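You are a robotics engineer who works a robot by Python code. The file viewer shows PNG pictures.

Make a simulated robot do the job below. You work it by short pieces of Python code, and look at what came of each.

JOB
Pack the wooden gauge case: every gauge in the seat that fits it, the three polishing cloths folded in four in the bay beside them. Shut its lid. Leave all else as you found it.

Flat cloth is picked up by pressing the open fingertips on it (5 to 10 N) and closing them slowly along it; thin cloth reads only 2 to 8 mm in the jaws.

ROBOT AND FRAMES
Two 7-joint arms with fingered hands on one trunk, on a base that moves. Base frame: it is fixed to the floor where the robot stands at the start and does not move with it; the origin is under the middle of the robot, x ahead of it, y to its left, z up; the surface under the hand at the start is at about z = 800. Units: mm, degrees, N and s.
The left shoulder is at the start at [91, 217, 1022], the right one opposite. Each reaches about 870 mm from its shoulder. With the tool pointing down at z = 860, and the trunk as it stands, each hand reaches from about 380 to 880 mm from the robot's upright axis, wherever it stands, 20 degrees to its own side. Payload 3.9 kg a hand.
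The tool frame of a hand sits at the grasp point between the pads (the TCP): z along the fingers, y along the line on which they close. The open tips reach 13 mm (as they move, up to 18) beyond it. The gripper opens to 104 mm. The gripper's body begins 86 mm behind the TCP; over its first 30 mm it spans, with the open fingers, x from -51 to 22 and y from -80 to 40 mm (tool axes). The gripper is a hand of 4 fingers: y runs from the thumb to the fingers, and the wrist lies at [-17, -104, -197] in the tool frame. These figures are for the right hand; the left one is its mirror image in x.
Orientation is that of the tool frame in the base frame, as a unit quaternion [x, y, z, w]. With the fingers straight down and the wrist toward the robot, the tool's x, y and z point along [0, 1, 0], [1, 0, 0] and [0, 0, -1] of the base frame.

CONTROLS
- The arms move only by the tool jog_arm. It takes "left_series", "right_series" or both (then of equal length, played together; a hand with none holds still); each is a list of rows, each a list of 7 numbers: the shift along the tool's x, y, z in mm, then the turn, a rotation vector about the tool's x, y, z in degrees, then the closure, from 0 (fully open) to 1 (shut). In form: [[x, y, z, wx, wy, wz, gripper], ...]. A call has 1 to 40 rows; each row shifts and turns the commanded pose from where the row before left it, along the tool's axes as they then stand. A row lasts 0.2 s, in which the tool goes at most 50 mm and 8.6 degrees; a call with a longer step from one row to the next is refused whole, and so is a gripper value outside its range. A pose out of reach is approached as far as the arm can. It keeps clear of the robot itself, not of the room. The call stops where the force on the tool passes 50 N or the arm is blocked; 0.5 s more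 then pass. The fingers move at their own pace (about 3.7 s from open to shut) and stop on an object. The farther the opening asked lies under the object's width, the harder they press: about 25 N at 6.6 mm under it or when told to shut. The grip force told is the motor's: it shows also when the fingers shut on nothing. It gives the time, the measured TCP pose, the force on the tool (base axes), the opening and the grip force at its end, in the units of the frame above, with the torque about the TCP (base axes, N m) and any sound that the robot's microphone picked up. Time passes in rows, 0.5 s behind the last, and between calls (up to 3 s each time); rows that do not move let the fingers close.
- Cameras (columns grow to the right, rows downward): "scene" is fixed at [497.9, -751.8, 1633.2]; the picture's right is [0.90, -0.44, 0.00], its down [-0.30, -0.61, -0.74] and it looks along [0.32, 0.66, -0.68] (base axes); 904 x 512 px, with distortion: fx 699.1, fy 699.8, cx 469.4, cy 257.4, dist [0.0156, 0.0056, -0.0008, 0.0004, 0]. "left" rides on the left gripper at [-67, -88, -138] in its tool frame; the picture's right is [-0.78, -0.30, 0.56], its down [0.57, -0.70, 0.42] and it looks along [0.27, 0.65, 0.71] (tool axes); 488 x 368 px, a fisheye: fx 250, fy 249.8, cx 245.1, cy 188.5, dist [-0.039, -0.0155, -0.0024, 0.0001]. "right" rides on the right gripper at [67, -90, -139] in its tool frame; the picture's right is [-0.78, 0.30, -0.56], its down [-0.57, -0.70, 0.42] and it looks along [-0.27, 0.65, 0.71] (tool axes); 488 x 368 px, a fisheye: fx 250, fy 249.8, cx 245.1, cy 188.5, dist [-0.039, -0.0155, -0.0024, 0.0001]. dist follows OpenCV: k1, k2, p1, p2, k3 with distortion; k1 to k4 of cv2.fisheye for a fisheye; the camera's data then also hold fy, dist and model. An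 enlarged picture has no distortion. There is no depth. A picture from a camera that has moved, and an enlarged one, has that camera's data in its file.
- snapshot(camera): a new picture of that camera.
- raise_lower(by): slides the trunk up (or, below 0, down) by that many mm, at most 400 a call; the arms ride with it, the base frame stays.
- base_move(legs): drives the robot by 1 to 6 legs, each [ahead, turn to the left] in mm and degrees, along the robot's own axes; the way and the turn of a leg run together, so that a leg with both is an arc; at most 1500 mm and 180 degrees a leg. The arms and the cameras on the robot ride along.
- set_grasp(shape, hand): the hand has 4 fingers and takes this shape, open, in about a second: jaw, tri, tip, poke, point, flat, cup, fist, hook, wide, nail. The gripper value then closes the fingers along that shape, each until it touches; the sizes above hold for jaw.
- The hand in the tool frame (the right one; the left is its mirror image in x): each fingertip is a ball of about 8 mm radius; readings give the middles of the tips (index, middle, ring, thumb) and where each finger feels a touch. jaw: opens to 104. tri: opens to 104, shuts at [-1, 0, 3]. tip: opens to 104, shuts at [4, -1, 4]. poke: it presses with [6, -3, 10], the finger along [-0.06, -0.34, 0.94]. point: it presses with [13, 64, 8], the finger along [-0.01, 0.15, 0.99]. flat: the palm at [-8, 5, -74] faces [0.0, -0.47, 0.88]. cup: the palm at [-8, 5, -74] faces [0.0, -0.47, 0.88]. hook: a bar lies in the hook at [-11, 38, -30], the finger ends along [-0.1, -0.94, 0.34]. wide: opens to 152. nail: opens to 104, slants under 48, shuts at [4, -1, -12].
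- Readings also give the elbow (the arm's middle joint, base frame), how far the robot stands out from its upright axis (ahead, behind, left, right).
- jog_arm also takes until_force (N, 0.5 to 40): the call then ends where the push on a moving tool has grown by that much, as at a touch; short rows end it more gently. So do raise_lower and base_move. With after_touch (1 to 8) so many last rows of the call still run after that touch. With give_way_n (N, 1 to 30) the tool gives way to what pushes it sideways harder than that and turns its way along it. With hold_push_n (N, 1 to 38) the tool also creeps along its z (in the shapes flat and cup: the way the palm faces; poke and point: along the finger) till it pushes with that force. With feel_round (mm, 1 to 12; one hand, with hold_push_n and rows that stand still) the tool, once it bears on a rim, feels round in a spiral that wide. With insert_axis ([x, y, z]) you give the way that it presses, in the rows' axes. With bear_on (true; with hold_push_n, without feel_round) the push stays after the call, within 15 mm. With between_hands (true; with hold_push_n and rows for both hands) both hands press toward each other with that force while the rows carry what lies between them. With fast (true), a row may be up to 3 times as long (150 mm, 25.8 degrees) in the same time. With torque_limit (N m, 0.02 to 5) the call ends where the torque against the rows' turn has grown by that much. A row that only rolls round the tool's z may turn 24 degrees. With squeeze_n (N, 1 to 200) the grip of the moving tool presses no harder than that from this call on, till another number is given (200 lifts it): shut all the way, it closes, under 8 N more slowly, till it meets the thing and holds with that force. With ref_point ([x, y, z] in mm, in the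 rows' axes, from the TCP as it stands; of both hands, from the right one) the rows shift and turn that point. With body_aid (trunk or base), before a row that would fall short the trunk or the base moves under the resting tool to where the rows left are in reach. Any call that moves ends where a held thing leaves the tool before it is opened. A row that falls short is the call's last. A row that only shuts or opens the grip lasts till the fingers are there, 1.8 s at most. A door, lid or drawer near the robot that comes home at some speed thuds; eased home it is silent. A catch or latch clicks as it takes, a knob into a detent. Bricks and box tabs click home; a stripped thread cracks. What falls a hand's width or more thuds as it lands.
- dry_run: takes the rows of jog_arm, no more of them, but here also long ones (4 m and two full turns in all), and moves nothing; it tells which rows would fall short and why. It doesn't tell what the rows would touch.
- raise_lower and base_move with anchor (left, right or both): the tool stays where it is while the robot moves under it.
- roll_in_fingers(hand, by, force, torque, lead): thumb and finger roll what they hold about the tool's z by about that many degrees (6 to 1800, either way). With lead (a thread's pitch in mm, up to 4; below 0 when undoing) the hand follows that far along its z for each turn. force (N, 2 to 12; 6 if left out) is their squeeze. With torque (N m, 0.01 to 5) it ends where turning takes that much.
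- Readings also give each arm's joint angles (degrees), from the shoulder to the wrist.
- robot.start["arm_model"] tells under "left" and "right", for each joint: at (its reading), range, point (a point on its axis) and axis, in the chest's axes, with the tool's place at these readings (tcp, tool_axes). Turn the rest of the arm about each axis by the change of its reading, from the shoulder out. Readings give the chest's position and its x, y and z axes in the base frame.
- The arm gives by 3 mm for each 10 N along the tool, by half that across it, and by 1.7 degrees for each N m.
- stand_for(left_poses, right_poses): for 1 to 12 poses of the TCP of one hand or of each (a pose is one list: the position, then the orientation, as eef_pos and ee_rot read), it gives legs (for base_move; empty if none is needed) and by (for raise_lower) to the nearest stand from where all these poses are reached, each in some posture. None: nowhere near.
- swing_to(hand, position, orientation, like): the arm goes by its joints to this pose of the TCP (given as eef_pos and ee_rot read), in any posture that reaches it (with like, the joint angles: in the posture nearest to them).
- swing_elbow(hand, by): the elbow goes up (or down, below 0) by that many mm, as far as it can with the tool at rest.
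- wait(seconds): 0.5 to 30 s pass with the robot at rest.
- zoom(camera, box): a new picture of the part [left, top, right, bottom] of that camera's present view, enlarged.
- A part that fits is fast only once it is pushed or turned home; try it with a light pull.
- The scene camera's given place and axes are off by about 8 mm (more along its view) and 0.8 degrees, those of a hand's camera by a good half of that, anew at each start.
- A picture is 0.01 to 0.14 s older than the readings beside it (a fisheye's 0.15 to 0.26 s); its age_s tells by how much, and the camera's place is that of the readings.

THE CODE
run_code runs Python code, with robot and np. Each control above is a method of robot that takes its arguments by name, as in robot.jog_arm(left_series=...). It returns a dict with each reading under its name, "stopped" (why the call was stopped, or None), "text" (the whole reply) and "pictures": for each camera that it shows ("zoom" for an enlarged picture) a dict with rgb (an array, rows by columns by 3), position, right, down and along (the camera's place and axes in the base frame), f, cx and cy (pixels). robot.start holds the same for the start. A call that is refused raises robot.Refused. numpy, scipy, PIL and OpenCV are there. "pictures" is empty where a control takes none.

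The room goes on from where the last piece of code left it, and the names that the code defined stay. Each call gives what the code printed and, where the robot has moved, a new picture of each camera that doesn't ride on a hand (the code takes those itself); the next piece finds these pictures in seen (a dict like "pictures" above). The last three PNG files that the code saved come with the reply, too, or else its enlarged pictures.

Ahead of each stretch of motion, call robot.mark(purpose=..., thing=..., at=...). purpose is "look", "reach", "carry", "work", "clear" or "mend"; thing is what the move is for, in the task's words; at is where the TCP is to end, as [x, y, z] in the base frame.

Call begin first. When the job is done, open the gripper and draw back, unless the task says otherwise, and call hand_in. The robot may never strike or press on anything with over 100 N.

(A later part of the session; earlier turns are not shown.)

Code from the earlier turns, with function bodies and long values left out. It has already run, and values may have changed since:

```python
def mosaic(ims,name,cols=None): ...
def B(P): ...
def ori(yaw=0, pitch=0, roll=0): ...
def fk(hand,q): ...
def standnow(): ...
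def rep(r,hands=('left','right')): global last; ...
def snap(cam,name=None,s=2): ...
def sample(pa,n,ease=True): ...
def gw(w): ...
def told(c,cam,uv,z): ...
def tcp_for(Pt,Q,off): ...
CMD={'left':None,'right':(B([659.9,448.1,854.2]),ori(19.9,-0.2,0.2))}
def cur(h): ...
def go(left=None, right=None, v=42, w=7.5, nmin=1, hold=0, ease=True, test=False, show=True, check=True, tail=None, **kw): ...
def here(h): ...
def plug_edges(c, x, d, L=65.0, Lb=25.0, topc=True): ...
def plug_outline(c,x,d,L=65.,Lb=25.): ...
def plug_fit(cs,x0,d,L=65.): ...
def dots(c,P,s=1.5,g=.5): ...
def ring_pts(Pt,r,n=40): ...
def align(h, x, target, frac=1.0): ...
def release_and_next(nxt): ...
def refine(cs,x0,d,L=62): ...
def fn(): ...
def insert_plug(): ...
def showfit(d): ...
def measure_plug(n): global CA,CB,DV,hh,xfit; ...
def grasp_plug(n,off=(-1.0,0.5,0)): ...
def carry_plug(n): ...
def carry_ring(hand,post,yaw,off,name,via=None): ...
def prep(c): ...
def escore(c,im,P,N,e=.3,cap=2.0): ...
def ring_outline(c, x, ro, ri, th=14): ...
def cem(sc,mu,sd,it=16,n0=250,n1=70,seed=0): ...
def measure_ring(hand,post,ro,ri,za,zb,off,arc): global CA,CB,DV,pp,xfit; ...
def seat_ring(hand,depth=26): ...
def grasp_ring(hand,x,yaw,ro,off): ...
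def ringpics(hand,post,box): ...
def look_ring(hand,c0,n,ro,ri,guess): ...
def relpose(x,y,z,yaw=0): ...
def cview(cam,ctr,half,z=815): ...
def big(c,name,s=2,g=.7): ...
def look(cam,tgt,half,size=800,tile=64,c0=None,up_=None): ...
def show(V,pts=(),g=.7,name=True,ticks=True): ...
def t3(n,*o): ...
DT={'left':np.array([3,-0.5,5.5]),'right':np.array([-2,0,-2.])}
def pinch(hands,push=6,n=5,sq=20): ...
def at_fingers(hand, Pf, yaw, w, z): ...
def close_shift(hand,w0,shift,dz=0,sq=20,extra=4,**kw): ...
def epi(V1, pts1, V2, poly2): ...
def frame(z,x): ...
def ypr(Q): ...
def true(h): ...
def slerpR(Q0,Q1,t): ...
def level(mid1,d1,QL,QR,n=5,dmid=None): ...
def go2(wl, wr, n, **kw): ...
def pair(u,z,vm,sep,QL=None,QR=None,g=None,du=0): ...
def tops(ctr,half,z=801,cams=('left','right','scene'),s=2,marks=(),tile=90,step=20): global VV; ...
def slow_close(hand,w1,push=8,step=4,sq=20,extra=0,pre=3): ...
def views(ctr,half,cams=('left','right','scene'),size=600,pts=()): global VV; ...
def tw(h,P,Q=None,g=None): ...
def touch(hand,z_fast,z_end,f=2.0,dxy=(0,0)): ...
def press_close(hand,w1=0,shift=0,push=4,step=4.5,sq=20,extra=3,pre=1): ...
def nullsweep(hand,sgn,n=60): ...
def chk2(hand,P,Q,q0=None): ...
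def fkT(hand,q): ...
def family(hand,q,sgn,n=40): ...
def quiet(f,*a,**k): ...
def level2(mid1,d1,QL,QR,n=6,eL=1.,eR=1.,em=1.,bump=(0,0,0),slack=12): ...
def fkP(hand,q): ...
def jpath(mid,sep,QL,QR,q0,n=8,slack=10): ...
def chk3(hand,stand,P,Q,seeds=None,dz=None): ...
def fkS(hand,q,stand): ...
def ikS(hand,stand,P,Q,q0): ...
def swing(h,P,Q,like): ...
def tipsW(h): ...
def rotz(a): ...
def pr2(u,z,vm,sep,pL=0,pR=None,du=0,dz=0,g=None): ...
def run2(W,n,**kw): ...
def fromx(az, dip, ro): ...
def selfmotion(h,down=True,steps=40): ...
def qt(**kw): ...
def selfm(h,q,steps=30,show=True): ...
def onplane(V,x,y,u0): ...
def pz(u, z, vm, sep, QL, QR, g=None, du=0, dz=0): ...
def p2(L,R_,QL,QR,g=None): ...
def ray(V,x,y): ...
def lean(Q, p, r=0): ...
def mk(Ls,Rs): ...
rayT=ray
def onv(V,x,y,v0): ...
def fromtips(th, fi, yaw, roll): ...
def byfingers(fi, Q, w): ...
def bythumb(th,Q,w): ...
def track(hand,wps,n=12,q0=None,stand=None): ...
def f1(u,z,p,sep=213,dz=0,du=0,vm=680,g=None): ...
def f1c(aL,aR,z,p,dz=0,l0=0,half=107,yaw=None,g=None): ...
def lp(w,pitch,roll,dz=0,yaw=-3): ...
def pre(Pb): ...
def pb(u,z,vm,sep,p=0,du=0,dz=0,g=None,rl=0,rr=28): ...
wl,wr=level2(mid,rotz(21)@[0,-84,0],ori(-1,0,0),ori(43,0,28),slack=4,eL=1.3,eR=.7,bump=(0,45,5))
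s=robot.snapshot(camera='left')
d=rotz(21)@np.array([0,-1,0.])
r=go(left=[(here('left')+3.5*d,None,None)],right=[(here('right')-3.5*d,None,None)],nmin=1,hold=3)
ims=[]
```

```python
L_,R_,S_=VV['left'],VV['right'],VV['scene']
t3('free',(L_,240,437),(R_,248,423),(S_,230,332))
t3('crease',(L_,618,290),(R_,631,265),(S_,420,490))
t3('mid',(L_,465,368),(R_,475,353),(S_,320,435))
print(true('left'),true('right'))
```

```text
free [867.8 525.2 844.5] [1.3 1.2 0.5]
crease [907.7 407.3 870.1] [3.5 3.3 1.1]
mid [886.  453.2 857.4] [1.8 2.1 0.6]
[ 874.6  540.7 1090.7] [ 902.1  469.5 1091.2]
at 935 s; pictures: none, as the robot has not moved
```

```python
m=(true('left')+true('right'))/2+[0,0,6];hd=np.sqrt(75**2-15**2)/2
robot.mark(purpose='carry',thing='orange polishing cloth',at=B([842,305,1097]).tolist())
r=go(left=[tw('left',m-hd*d+[0,0,7.5])],right=[tw('right',m+hd*d-[0,0,7.5])],nmin=4)
r=robot.base_move(legs=[[55,-21]]);CMD['left']=CMD['right']=None;rep(r);print(standnow(),r['left_fingertips'],r['right_fingertips'])
print(true('left'),true('right'))
```

```text
t=936.5 stopped: None
  left T [ 877.4  538.2 1106.5] ypr [-1.1  0.3  0.1] F [ 0.7 -0.6 -0.5] w 0.0 gf 9.1 {}
  right T [ 899.1  471.4 1087.6] ypr [42.7 -0.1 28.1] F [-0.1  2.   0.6] w 1.5 gf 19.7 {}
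t=938.6 stopped: None
  left T [ 842.6  340.9 1107. ] ypr [-22.    0.3   0.1] F [ 0.5 -1.  -0.2] w 0.0 gf 8.9 {}
  right T [ 839.6  270.5 1087.1] ypr [21.9 -0.2 28.2] F [0.6 2.1 0.4] w 1.5 gf 19.7 {}
[390.7 664.3 -25.9] [[-7.3, 9.4, 4.7], [11.1, 5.1, 4.5], [30.3, -4.5, -63.6], [0.0, -7.1, 1.7]] [[8.3, 9.3, 2.0], [-11.2, 5.6, 2.9], [-30.1, -3.7, -64.2], [0.4, -1.9, 1.6]]
[ 839.6  341.4 1104. ] [ 841.6  270.5 1089.1]
at 939 s; pictures: scene
```

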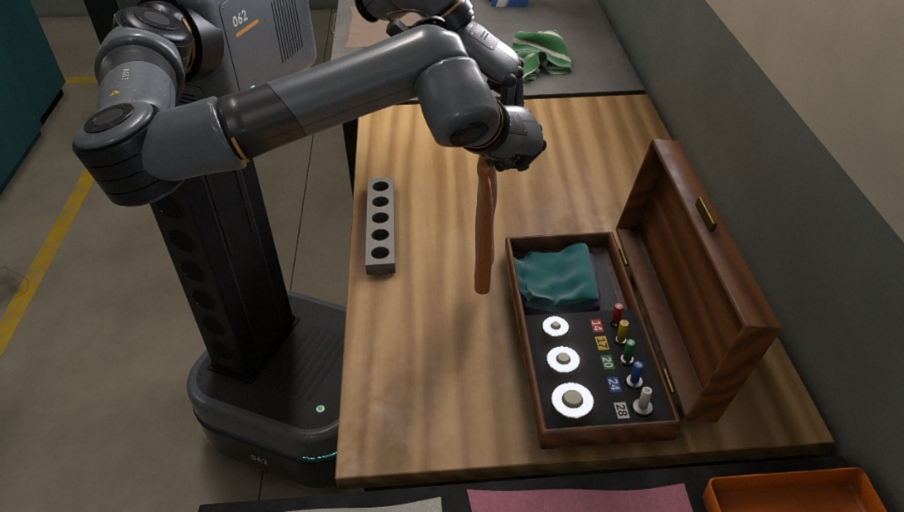

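```python
S0=snap('scene')
views([870,305,865],120,cams=('left','right','scene'),size=660)
```

```text
at 940 s; pictures: p325.png
```

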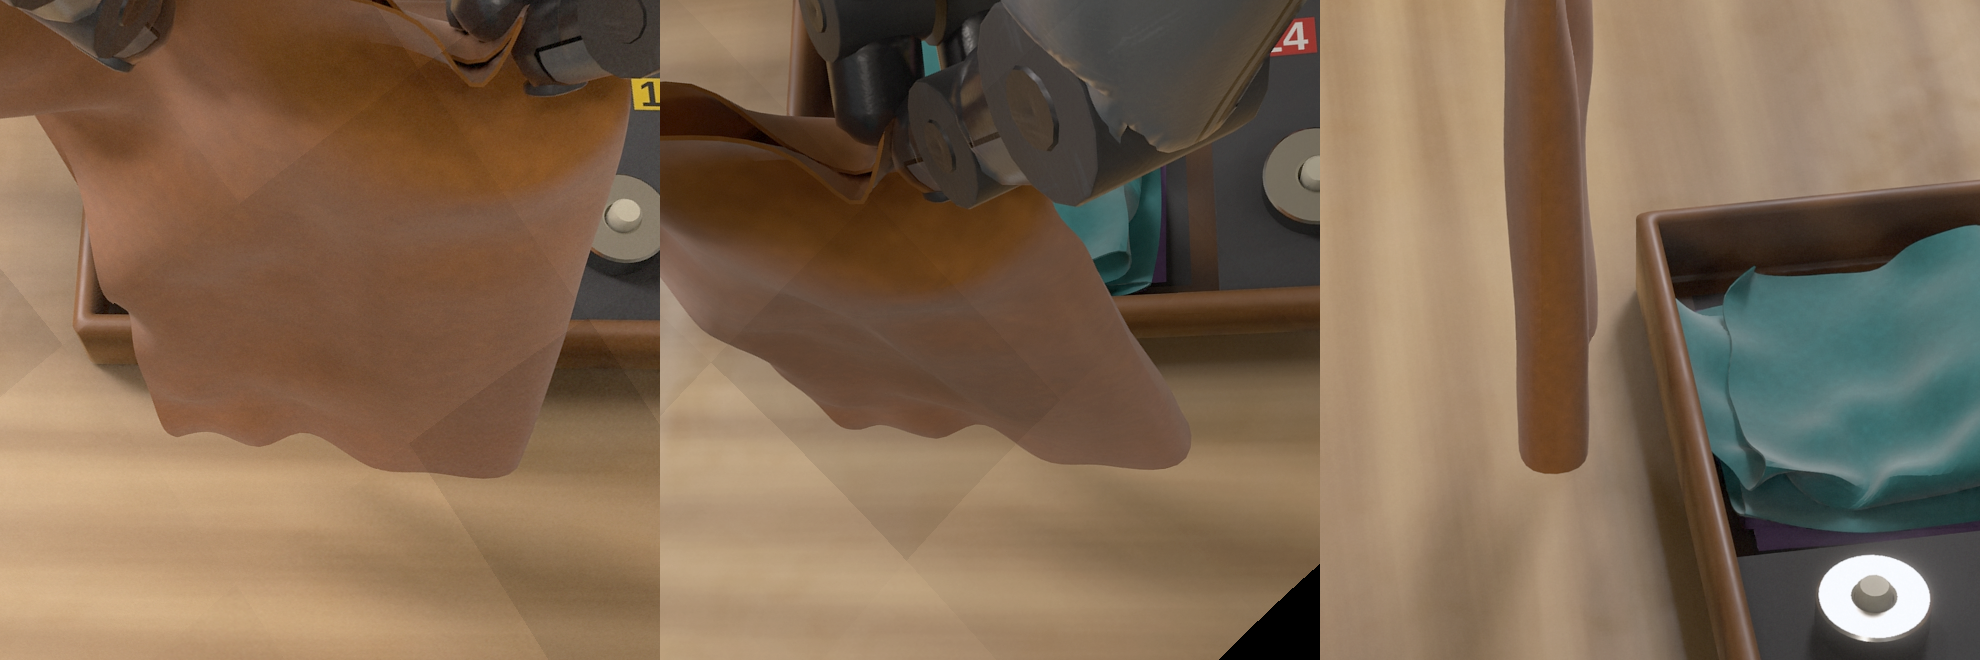

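```python
L_,R_,S_=VV['left'],VV['right'],VV['scene']
t3('free',(L_,173,436),(R_,187,429))
t3('w1',(L_,258,446),(R_,275,438))
t3('crease',(L_,505,478),(R_,505,469),(S_,215,470))
t3('crease2',(L_,520,465),(R_,531,440),(S_,235,473))
S0=snap('scene')
views([842,315,1060],95,cams=('left','right'),size=800)
```

```text
free [836.8 362.9 846.1] [1.9 1.9]
w1 [835.2 331.7 834.6] [0.8 0.8]
crease [818.2 243.8 860.9] [2.  0.4 2. ]
crease2 [824.8 236.9 864.3] [4.7 3.4 2. ]
at 940 s; pictures: p326.png
```

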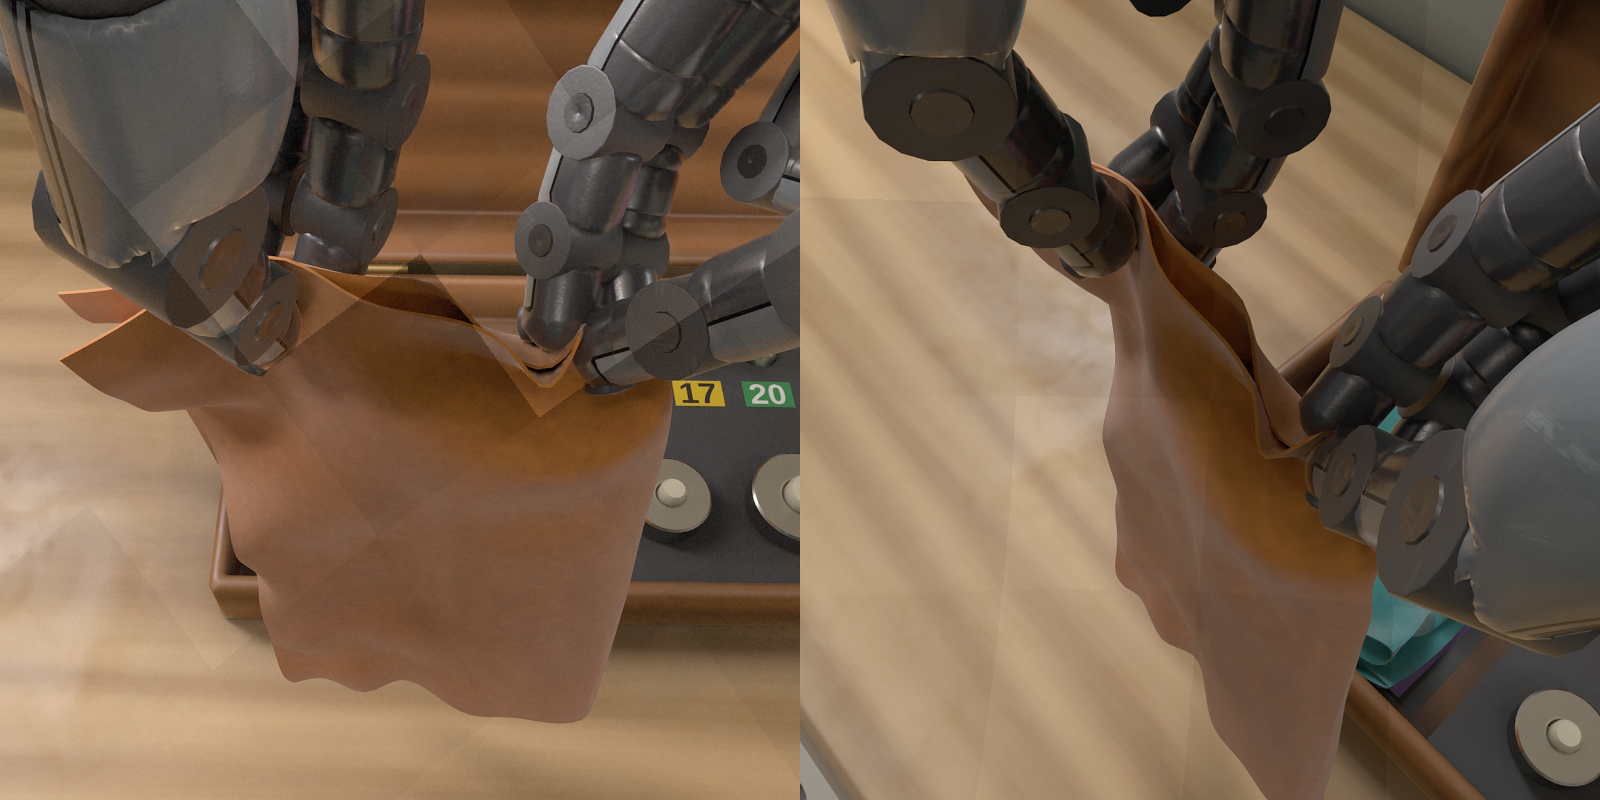

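```python
def pb(u,z,vm,p=0,du=0,dz=14,g=None,rl=0,rr=28,sep=73.5):
    h=np.sqrt(sep**2-dz**2-du**2)
    return p2([u+du/2,vm+h/2,z+dz/2],[u-du/2,vm-h/2,z-dz/2],lean(ori(-22,0,rl),p),lean(ori(22,0,rr),p),g)
print(np.linalg.norm(true('left')-true('right')))
W=[pb(848,1072,309,0,-2,15),pb(860,1050,310,0,-2,15),pb(905,1041,310,3,0,15),pb(955,1025,310,8,3,14),pb(998,1003,310,13,6,13),pb(1016,987,310,15,7,12)]
print(run2(W,22,test=True))
robot.mark(purpose='work',thing='orange polishing cloth',at=B([1016,310,987]).tolist())
r=run2(W,22,hold=2)
print(r['left_joint angles'],r['right_joint angles'])
S0=snap('scene')
views([945,305,865],125,cams=('left','right','scene'),size=660)
```

```text
72.4114302704683
['every row is in reach']
True
t=945.9 stopped: None
  left T [1022.6  345.2  996.3] ypr [-22.6  13.9   5.7] F [ 0.5 -0.9  0. ] w 0.0 gf 9.4 {'left_mean force': [0.15, -0.87, 0.05]}
  right T [1010.5  273.3  979.1] ypr [22.7 13.7 22.2] F [0.4 2.1 0.6] w 1.5 gf 19.7 {'right_mean force': [0.95, 1.54, 0.46]}
[81.7, 32.3, -80.5, 85.5, 35.4, -74.9, 83.0] [70.3, 38.2, -49.8, 52.6, 114.2, -60.2, -30.0]
at 947 s; pictures: scene, p327.png
```

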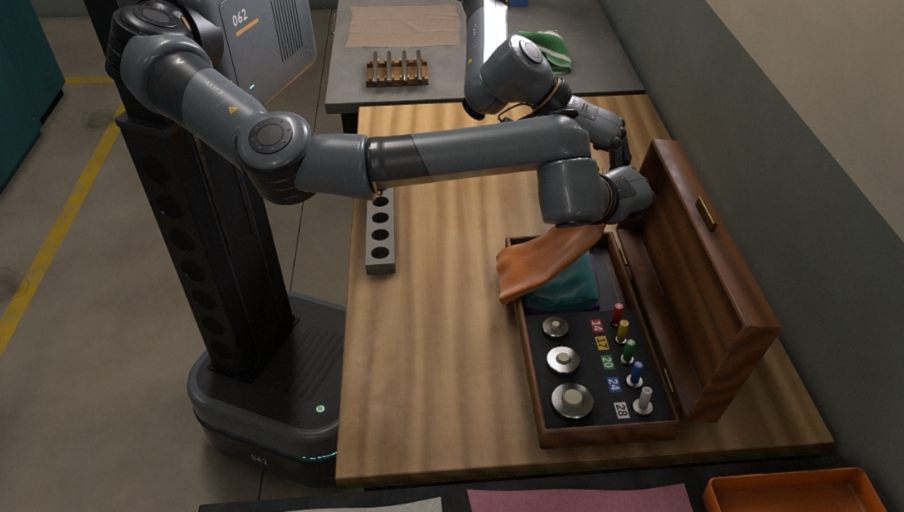

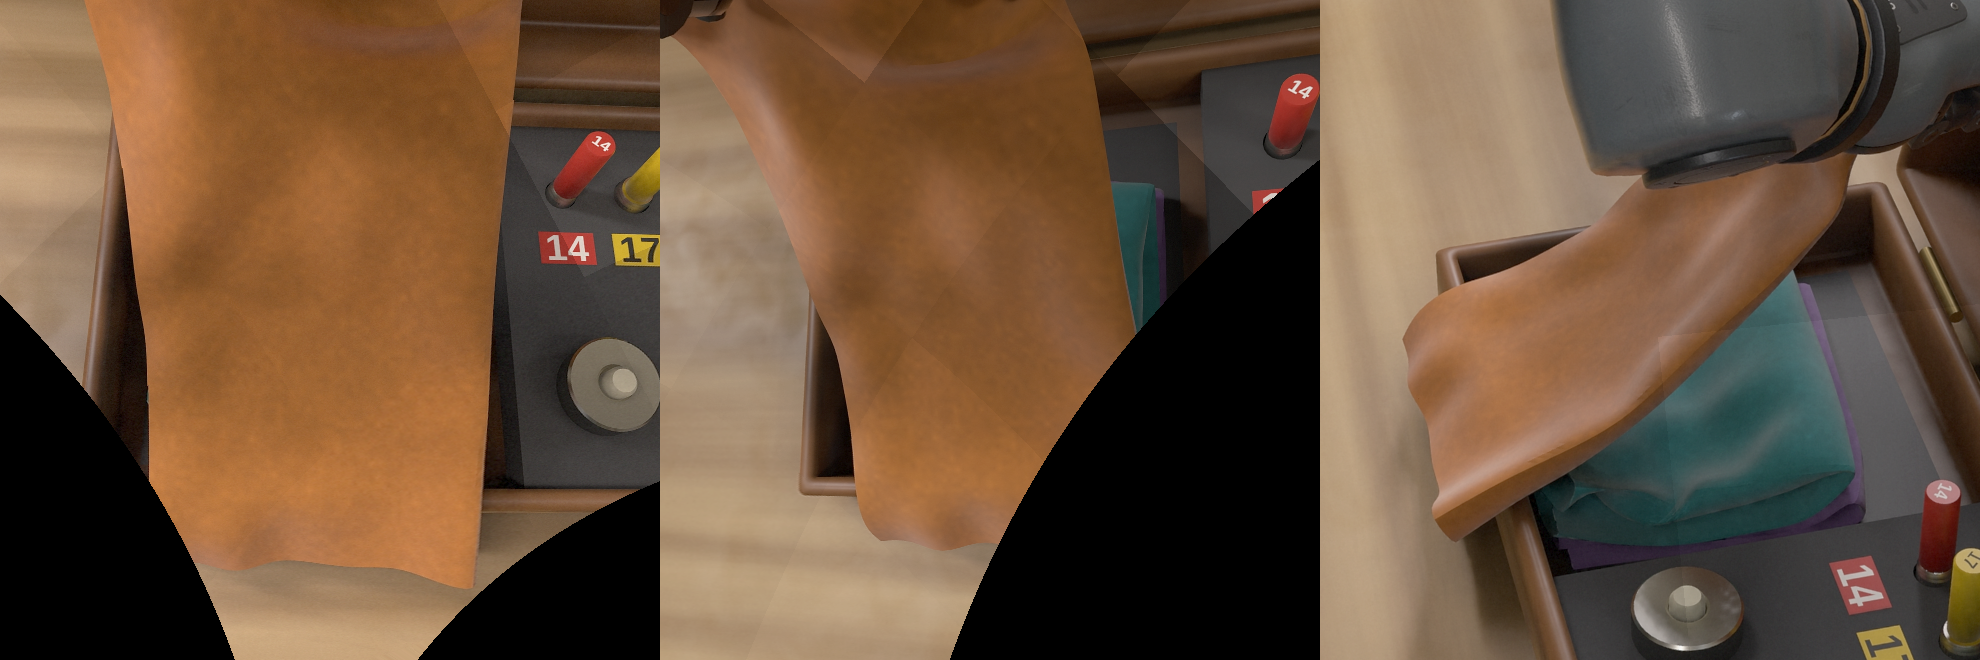

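```python
L_,R_,S_=VV['left'],VV['right'],VV['scene']
t3('crease end',(L_,471,587),(S_,117,508))
t3('free end',(R_,218,540),(S_,84,340))
t3('mid',(L_,240,570),(R_,283,550),(S_,88,388))
views([1060,305,1010],110,cams=('scene','left','right'),size=660)
```

```text
crease end [852.1 251.4 844.5] [0.3 0.3]
free end [860.2 368.1 821.8] [0.4 0.4]
mid [857.1 337.8 823.7] [0.6 1.  1.2]
at 951 s; pictures: p328.png
```

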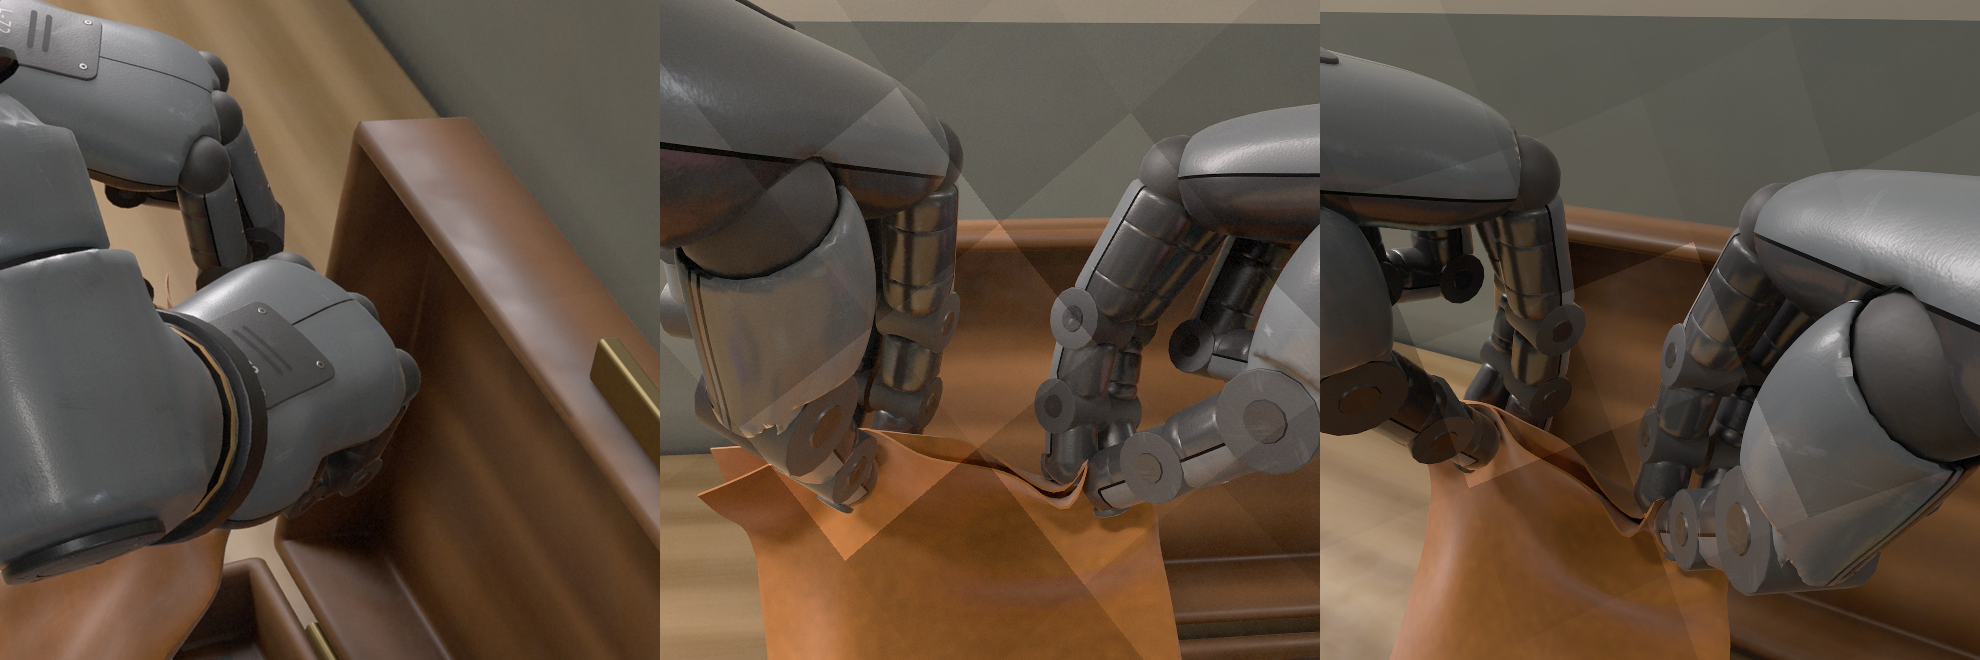

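```python
W=[pb(1028,996,310,16,7,12),pb(1039,1005,310,17,8,12)]
print(run2(W,8,test=True))
r=run2(W,8,hold=1)
print(r['left_joint angles'],r['right_joint angles'])
S0=snap('scene')
views([945,305,850],115,cams=('left','right','scene'),size=660)
```

```text
['every row is in reach']
True
t=955.8 stopped: None
  left T [1046.5  345.4 1013.5] ypr [-22.8  15.6   6.5] F [ 0.5 -0.5  0.3] w 0.0 gf 9.3 {}
  right T [1032.7  273.8  996.9] ypr [23.1 15.6 21.5] F [0.2 1.7 0.3] w 1.5 gf 20.1 {}
[82.9, 32.2, -80.0, 82.0, 35.3, -73.2, 80.4] [74.6, 32.8, -47.5, 42.2, 113.8, -62.5, -34.3]
at 956 s; pictures: scene, p329.png
```

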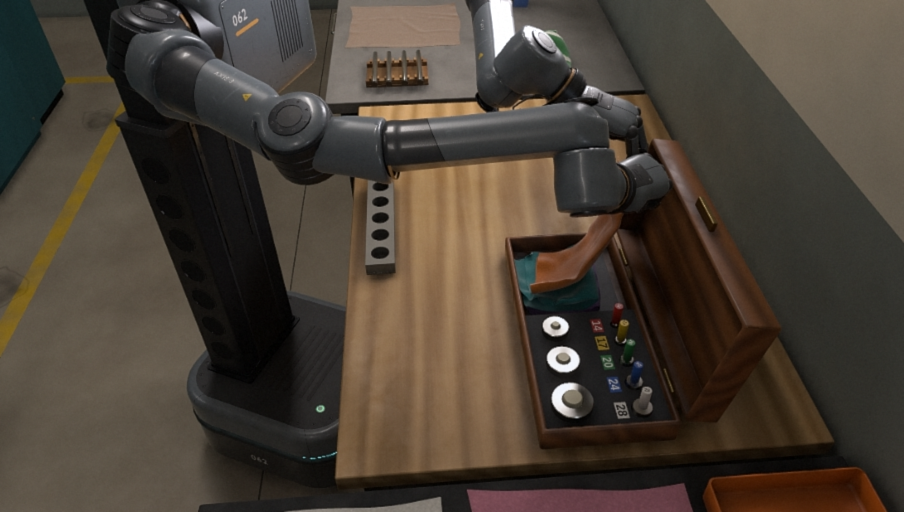

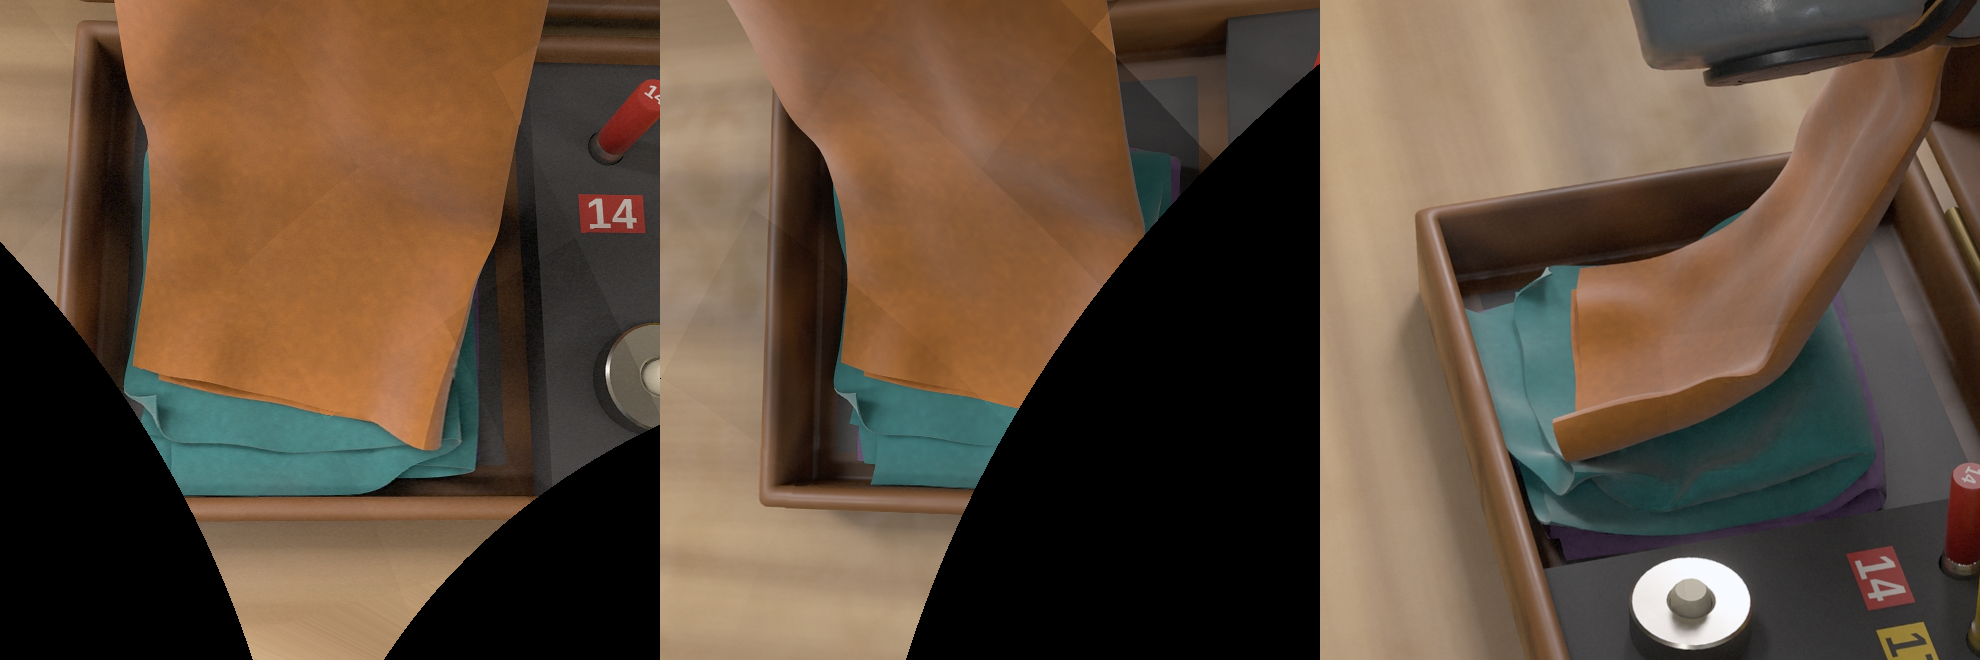

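```python
S0=snap('scene')
views([955,310,840],90,cams=('left','right','scene'),size=660)
```

```text
at 956 s; pictures: p330.png
```

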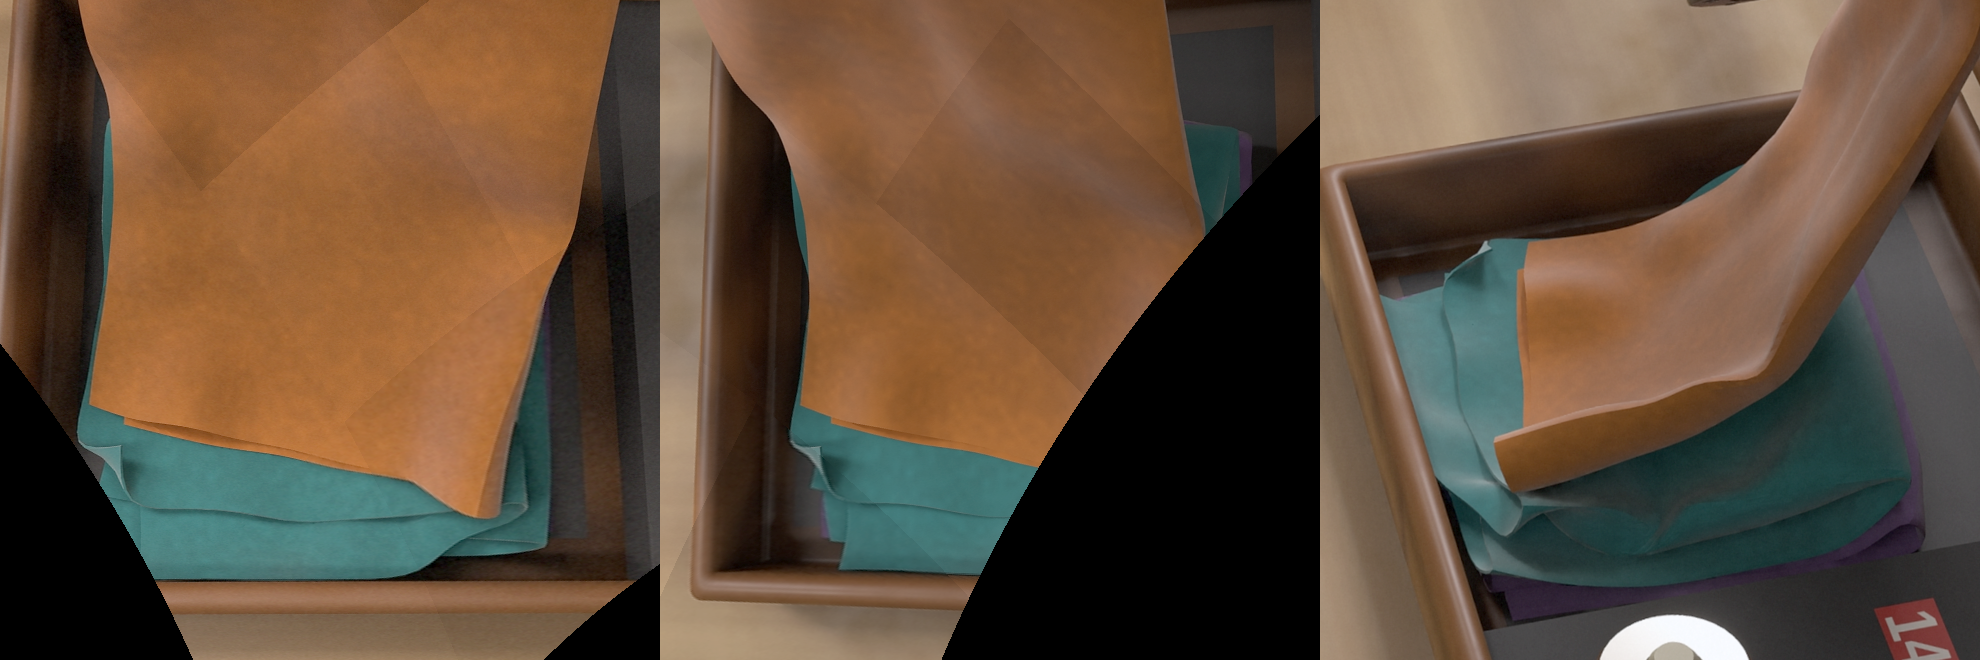

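```python
L_,R_,S_=VV['left'],VV['right'],VV['scene']
t3('free top',(L_,90,404),(R_,140,404),(S_,208,241))
t3('free low',(L_,124,424),(R_,171,423),(S_,198,270))
t3('crease top',(L_,478,518),(S_,174,439))
t3('crease low',(L_,498,515),(S_,192,491))
t3('kink',(L_,572,235),(S_,455,370))
epi(S_,[(260,238),(320,226),(380,198),(430,163),(470,115),(495,50)],L_,[(90,404),(100,330),(108,250),(113,180),(110,110),(90,50),(80,0)])
```

```text
free top [937.  377.2 817.5] [1.4 1.7 0.8]
free low [931.4 367.4 816.2] [1.4 1.7 0.5]
crease top [903.5 272.2 846.8] [0.5 0.5]
crease low [905.7 264.6 834.2] [0.1 0.1]
kink [972.3 251.3 874.2] [1.1 1.1]
(260, 238) [951.8 377.6 815.6] [0.1 0.1] [ 96.3 357.4]
(320, 226) [969.2 376.1 817.6] [0. 0.] [103.1 298.8]
(380, 198) [986.4 373.6 826.8] [0.1 0.1] [109.2 233.1]
(430, 163) [1000.3  371.1  839.1] [0. 0.] [112.7 172.3]
(470, 115) [1011.3  369.5  856. ] [0. 0.] [110.  110.3]
(495, 50) [1018.6  371.3  876.7] [0. 0.] [89.5 47.6]
at 956 s; pictures: none, as the robot has not moved
```

```python
H2=np.array([921,321.]);
def pc(a,z,l,p,yaw,dz,da=0,sep=73.5,g=None,rl=0,rr=28,ya=-11):
    av=np.array([np.cos(np.radians(ya)),np.sin(np.radians(ya)),0]);lv=np.array([-av[1],av[0],0])
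    m=np.r_[H2,z]+a*av+l*lv;h=np.sqrt(sep**2-dz**2);dl=np.array([-np.sin(np.radians(yaw)),np.cos(np.radians(yaw)),0])*h/2+[0,0,dz/2]
    return p2(m+dl,m-dl,lean(ori(-22+yaw*.6,0,rl),p),lean(ori(22+yaw*.6,0,rr),p),g)
W=[pc(118,975,6,17,-7,11),pc(112,944,-2,16,-9,9),pc(86,926,-7,13,-10,6),pc(60,903,-9,9,-10,2),pc(40,874,-10,6,-10,-2)]
for w in W: print((w[0][0]-DT['left']).round(),(w[1][0]-DT['right']).round())
print(run2(W[:2],7,test=True),run2(W,16,test=True))
robot.mark(purpose='work',thing='orange polishing cloth',at=B([942,306,846]).tolist())
r=run2(W,16,hold=1)
S0=snap('scene')
views([975,310,845],100,cams=('left','right','scene'),size=660)
```

```text
[1042.  340.  980.] [1034.  268.  970.]
[1036.  334.  948.] [1025.  262.  940.]
[1010.  334.  929.] [998. 262. 923.]
[985. 337. 904.] [972. 265. 902.]
[965. 340. 873.] [952. 267. 875.]
['every row is in reach']
['every row is in reach']
True True
t=960.1 stopped: None
  left T [967.8 339.1 876.6] ypr [-28.1   5.3   2.8] F [ 0.5 -1.1  0.7] w 0.0 gf 9.1 {}
  right T [950.  266.8 873.1] ypr [15.8  6.  26.4] F [0.4 1.8 0.4] w 1.5 gf 20.3 {}
at 961 s; pictures: scene, p331.png
```

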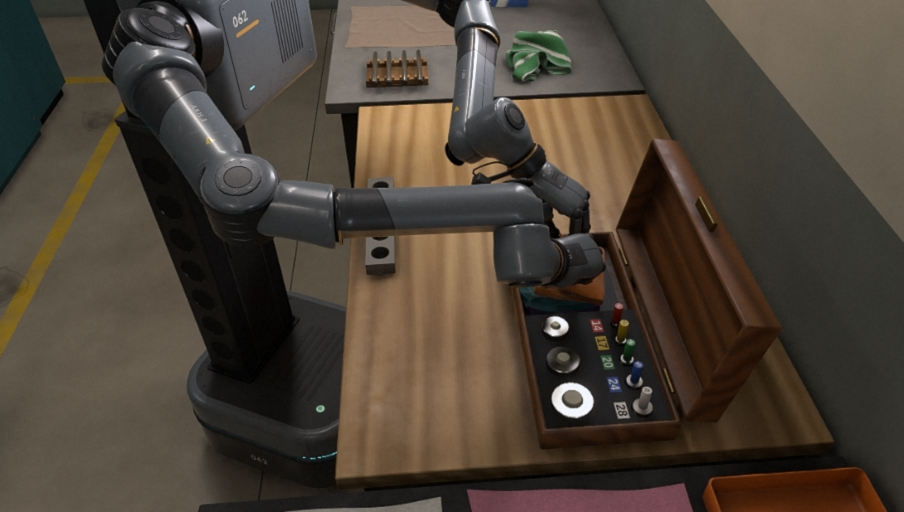

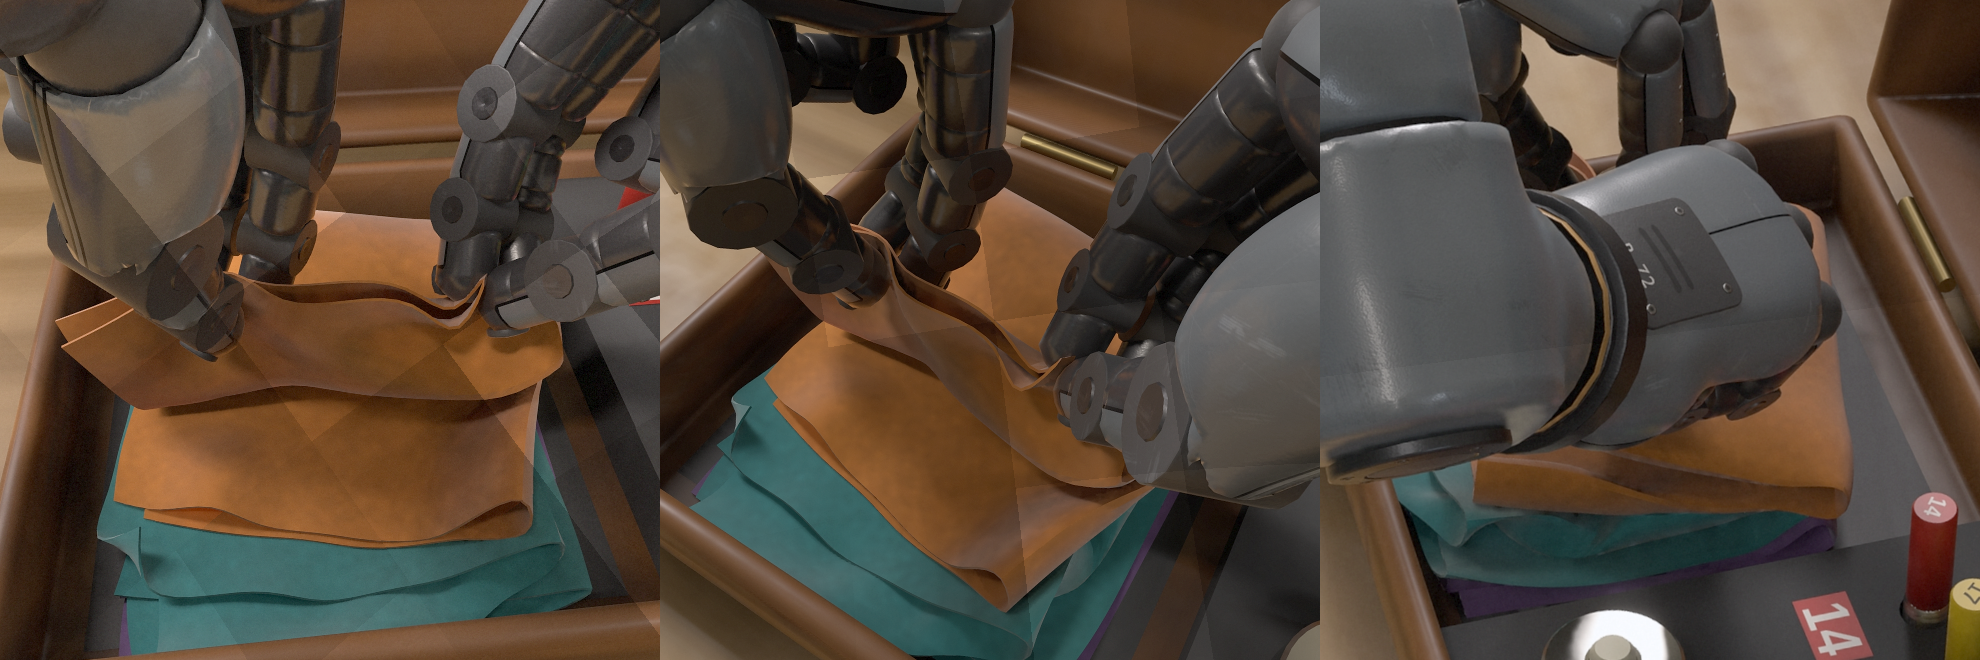

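```python
L_,R_,S_=VV['left'],VV['right'],VV['scene']
t3('low free1',(L_,114,501),(R_,104,372));t3('low free2',(L_,144,519),(R_,114,403))
t3('low crease',(L_,531,530),(R_,346,608),(S_,156,500))
t3('low mid',(L_,330,543),(R_,240,522))
epi(L_,[(140,408),(220,394),(310,386),(400,395),(500,398),(560,360)],R_,[(160,320),(215,355),(290,390),(340,435),(400,480),(440,488),(465,478)])
t3('fold r',(S_,520,510),(L_,575,255))
for z in (825,835,845):
    o,d_=rayT(S_,527,505);print((o+d_*(z-o[2])/d_[2]).round(),end=' ');o,d_=rayT(S_,485,207);print((o+d_*(z-o[2])/d_[2]).round(),end=' ');o,d_=rayT(L_,320,211);print((o+d_*(z-o[2])/d_[2]).round())
for p in [(56,321),(62,346)]:
    o,d_=rayT(L_,*p);print((o+d_*(868-o[2])/d_[2]).round())
```

```text
low free1 [939.2 377.  817.2] [0.1 0.1]
low free2 [933.4 368.2 814.2] [0.8 0.8]
low crease [909.5 264.9 834.1] [0.7 0.8 0.6]
low mid [926.6 314.  798.7] [1.9 1.9]
(140, 408) [961.5 368.1 829.2] [1.5 1.5] [160. 320.]
(220, 394) [943.7 341.5 858.4] [0. 0.] [175.2 329.7]
(310, 386) [939.5 318.6 864.1] [0. 0.] [231.1 362.5]
(400, 395) [944.2 294.  850.8] [0. 0.] [321.3 418.1]
(500, 398) [937.  269.3 855.6] [0. 0.] [391.8 473.9]
(560, 360) [921.  267.  890.1] [0. 0.] [375.8 461.9]
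fold r [1006.3  222.7  841.5] [2. 2.]
[1016.  241.  825.] [1045.  373.  825.] [1057.  305.  825.]
[1013.  232.  835.] [1041.  362.  835.] [1044.  306.  835.]
[1010.  223.  845.] [1037.  351.  845.] [1032.  308.  845.]
[965. 383. 868.]
[956. 380. 868.]
at 961 s; pictures: none, as the robot has not moved
```

```python
W=[pc(36,860,-10,5,-11,-5),pc(33,849,-10,5,-11,-7)]
for w in W: print((w[0][0]-DT['left']).round(),(w[1][0]-DT['right']).round())
r=run2(W,6,hold=1)
S0=snap('scene')
views([960,310,840],90,cams=('left','right'),size=900)
```

```text
[961. 340. 858.] [947. 268. 862.]
[958. 341. 846.] [945. 269. 852.]
t=962.1 stopped: None
  left T [961.7 340.9 849.2] ypr [-28.6   4.6   2.6] F [ 0.5 -0.8  0.5] w 0.0 gf 9.0 {}
  right T [943.1 268.4 850.4] ypr [15.3  5.3 26.7] F [0.6 2.  0. ] w 1.5 gf 20.2 {}
at 962 s; pictures: scene, p332.png
```

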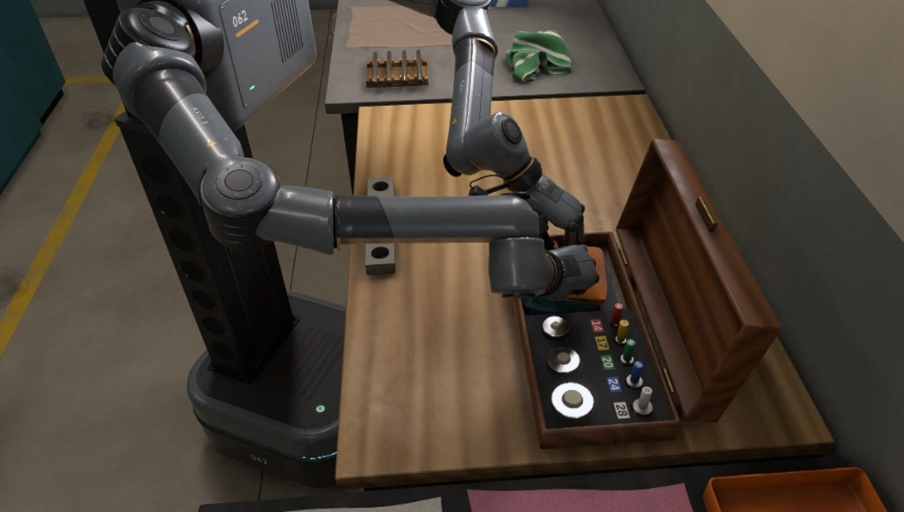

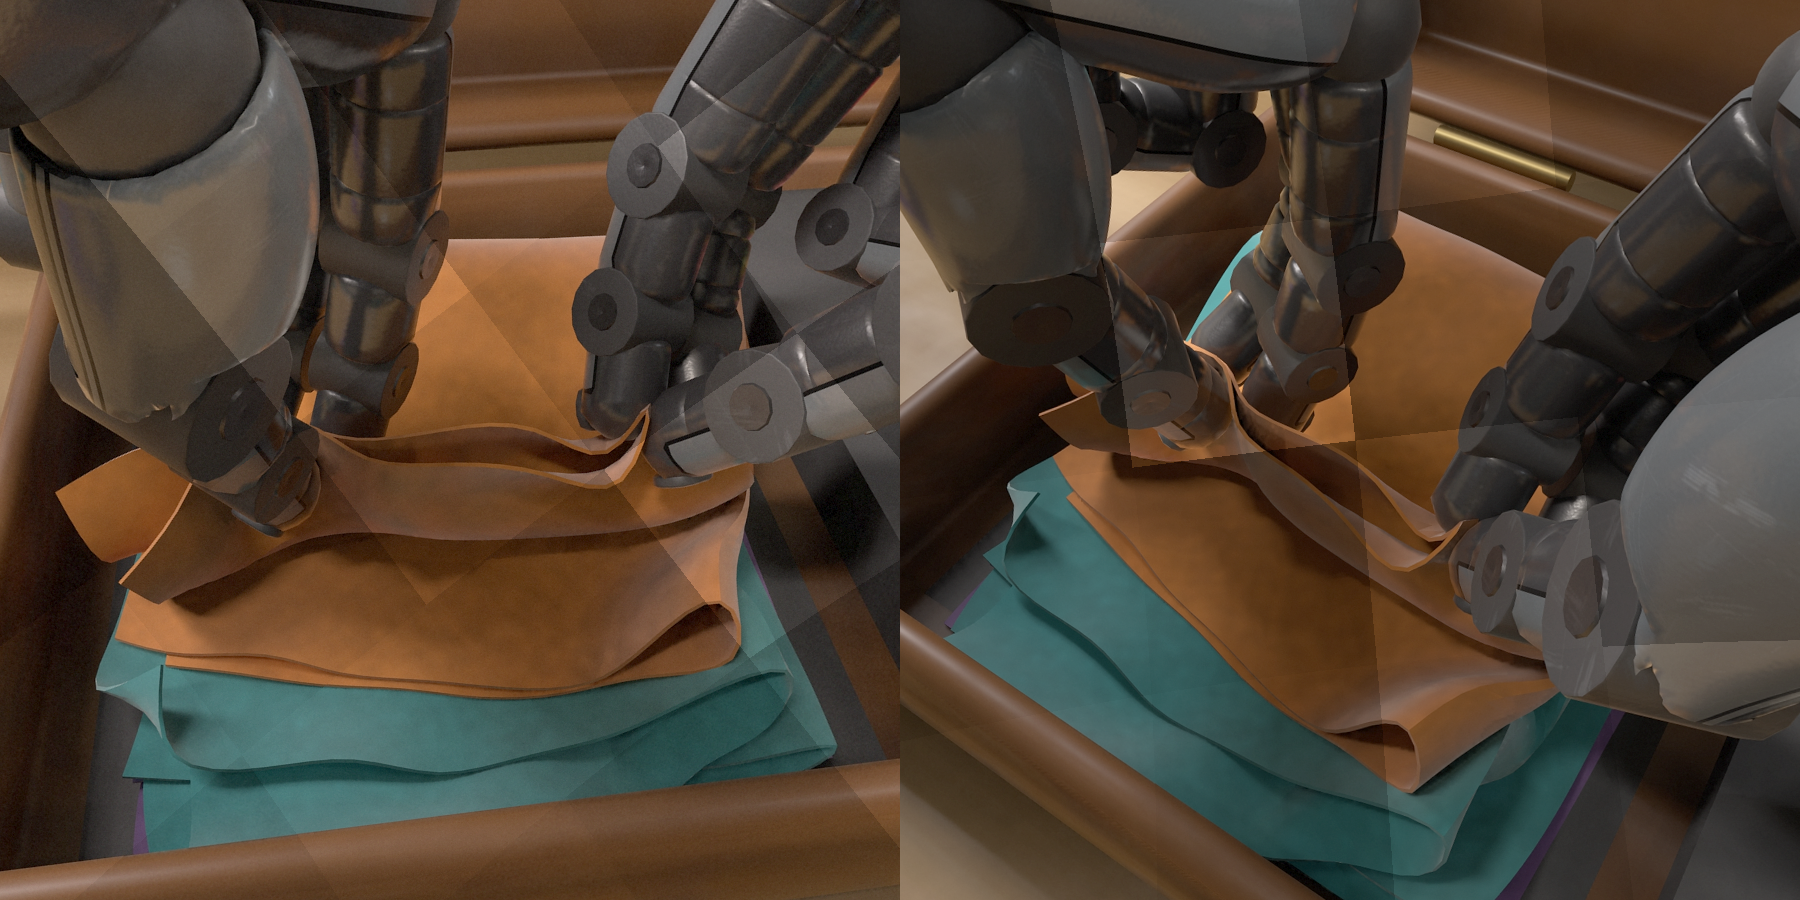

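```python
robot.mark(purpose='clear',thing='orange polishing cloth',at=B([890,320,930]).tolist())
pl,pr_=true('left'),true('right');a3=np.array([.98,-.19,0])
go(left=[tw('left',pl-5*a3+[0,0,0],None,gw(20))],right=[tw('right',pr_-5*a3+[0,0,1],None,gw(20))],nmin=5,ease=False)
pl,pr_=true('left'),true('right')
L=[tw('left',pl-16*a3+[0,3,1]),tw('left',pl-38*a3+[0,6,10]),tw('left',[890,372,925],ori(-22,4,-10),gw(28))]
R_=[tw('right',pr_-16*a3+[0,-1,5]),tw('right',pr_-36*a3+[0,-3,16]),tw('right',[880,262,930],ori(15,4,22),gw(28))]
r=go(left=L,right=R_,nmin=9,hold=1)
S0=snap('scene')
views([975,310,835],105,cams=('left','right','scene'),size=660)
```

```text
t=963.6 stopped: None
  left T [956.8 341.7 849.2] ypr [-28.6   4.6   2.5] F [0.9 0.2 0.4] w 20.0 gf 0.0 {}
  right T [938.3 268.8 851.5] ypr [15.3  4.9 26.8] F [0.2 1.1 0.3] w 18.5 gf 0.0 {}
t=966.0 stopped: None
  left T [893.4 371.5 928.3] ypr [-22.3   4.1  -9.9] F [0.4 0.3 0.2] w 27.8 gf 0.0 {}
  right T [877.8 261.3 927.7] ypr [14.8  4.  22. ] F [0.2 0.7 0. ] w 26.3 gf 0.1 {}
at 966 s; pictures: scene, p333.png
```

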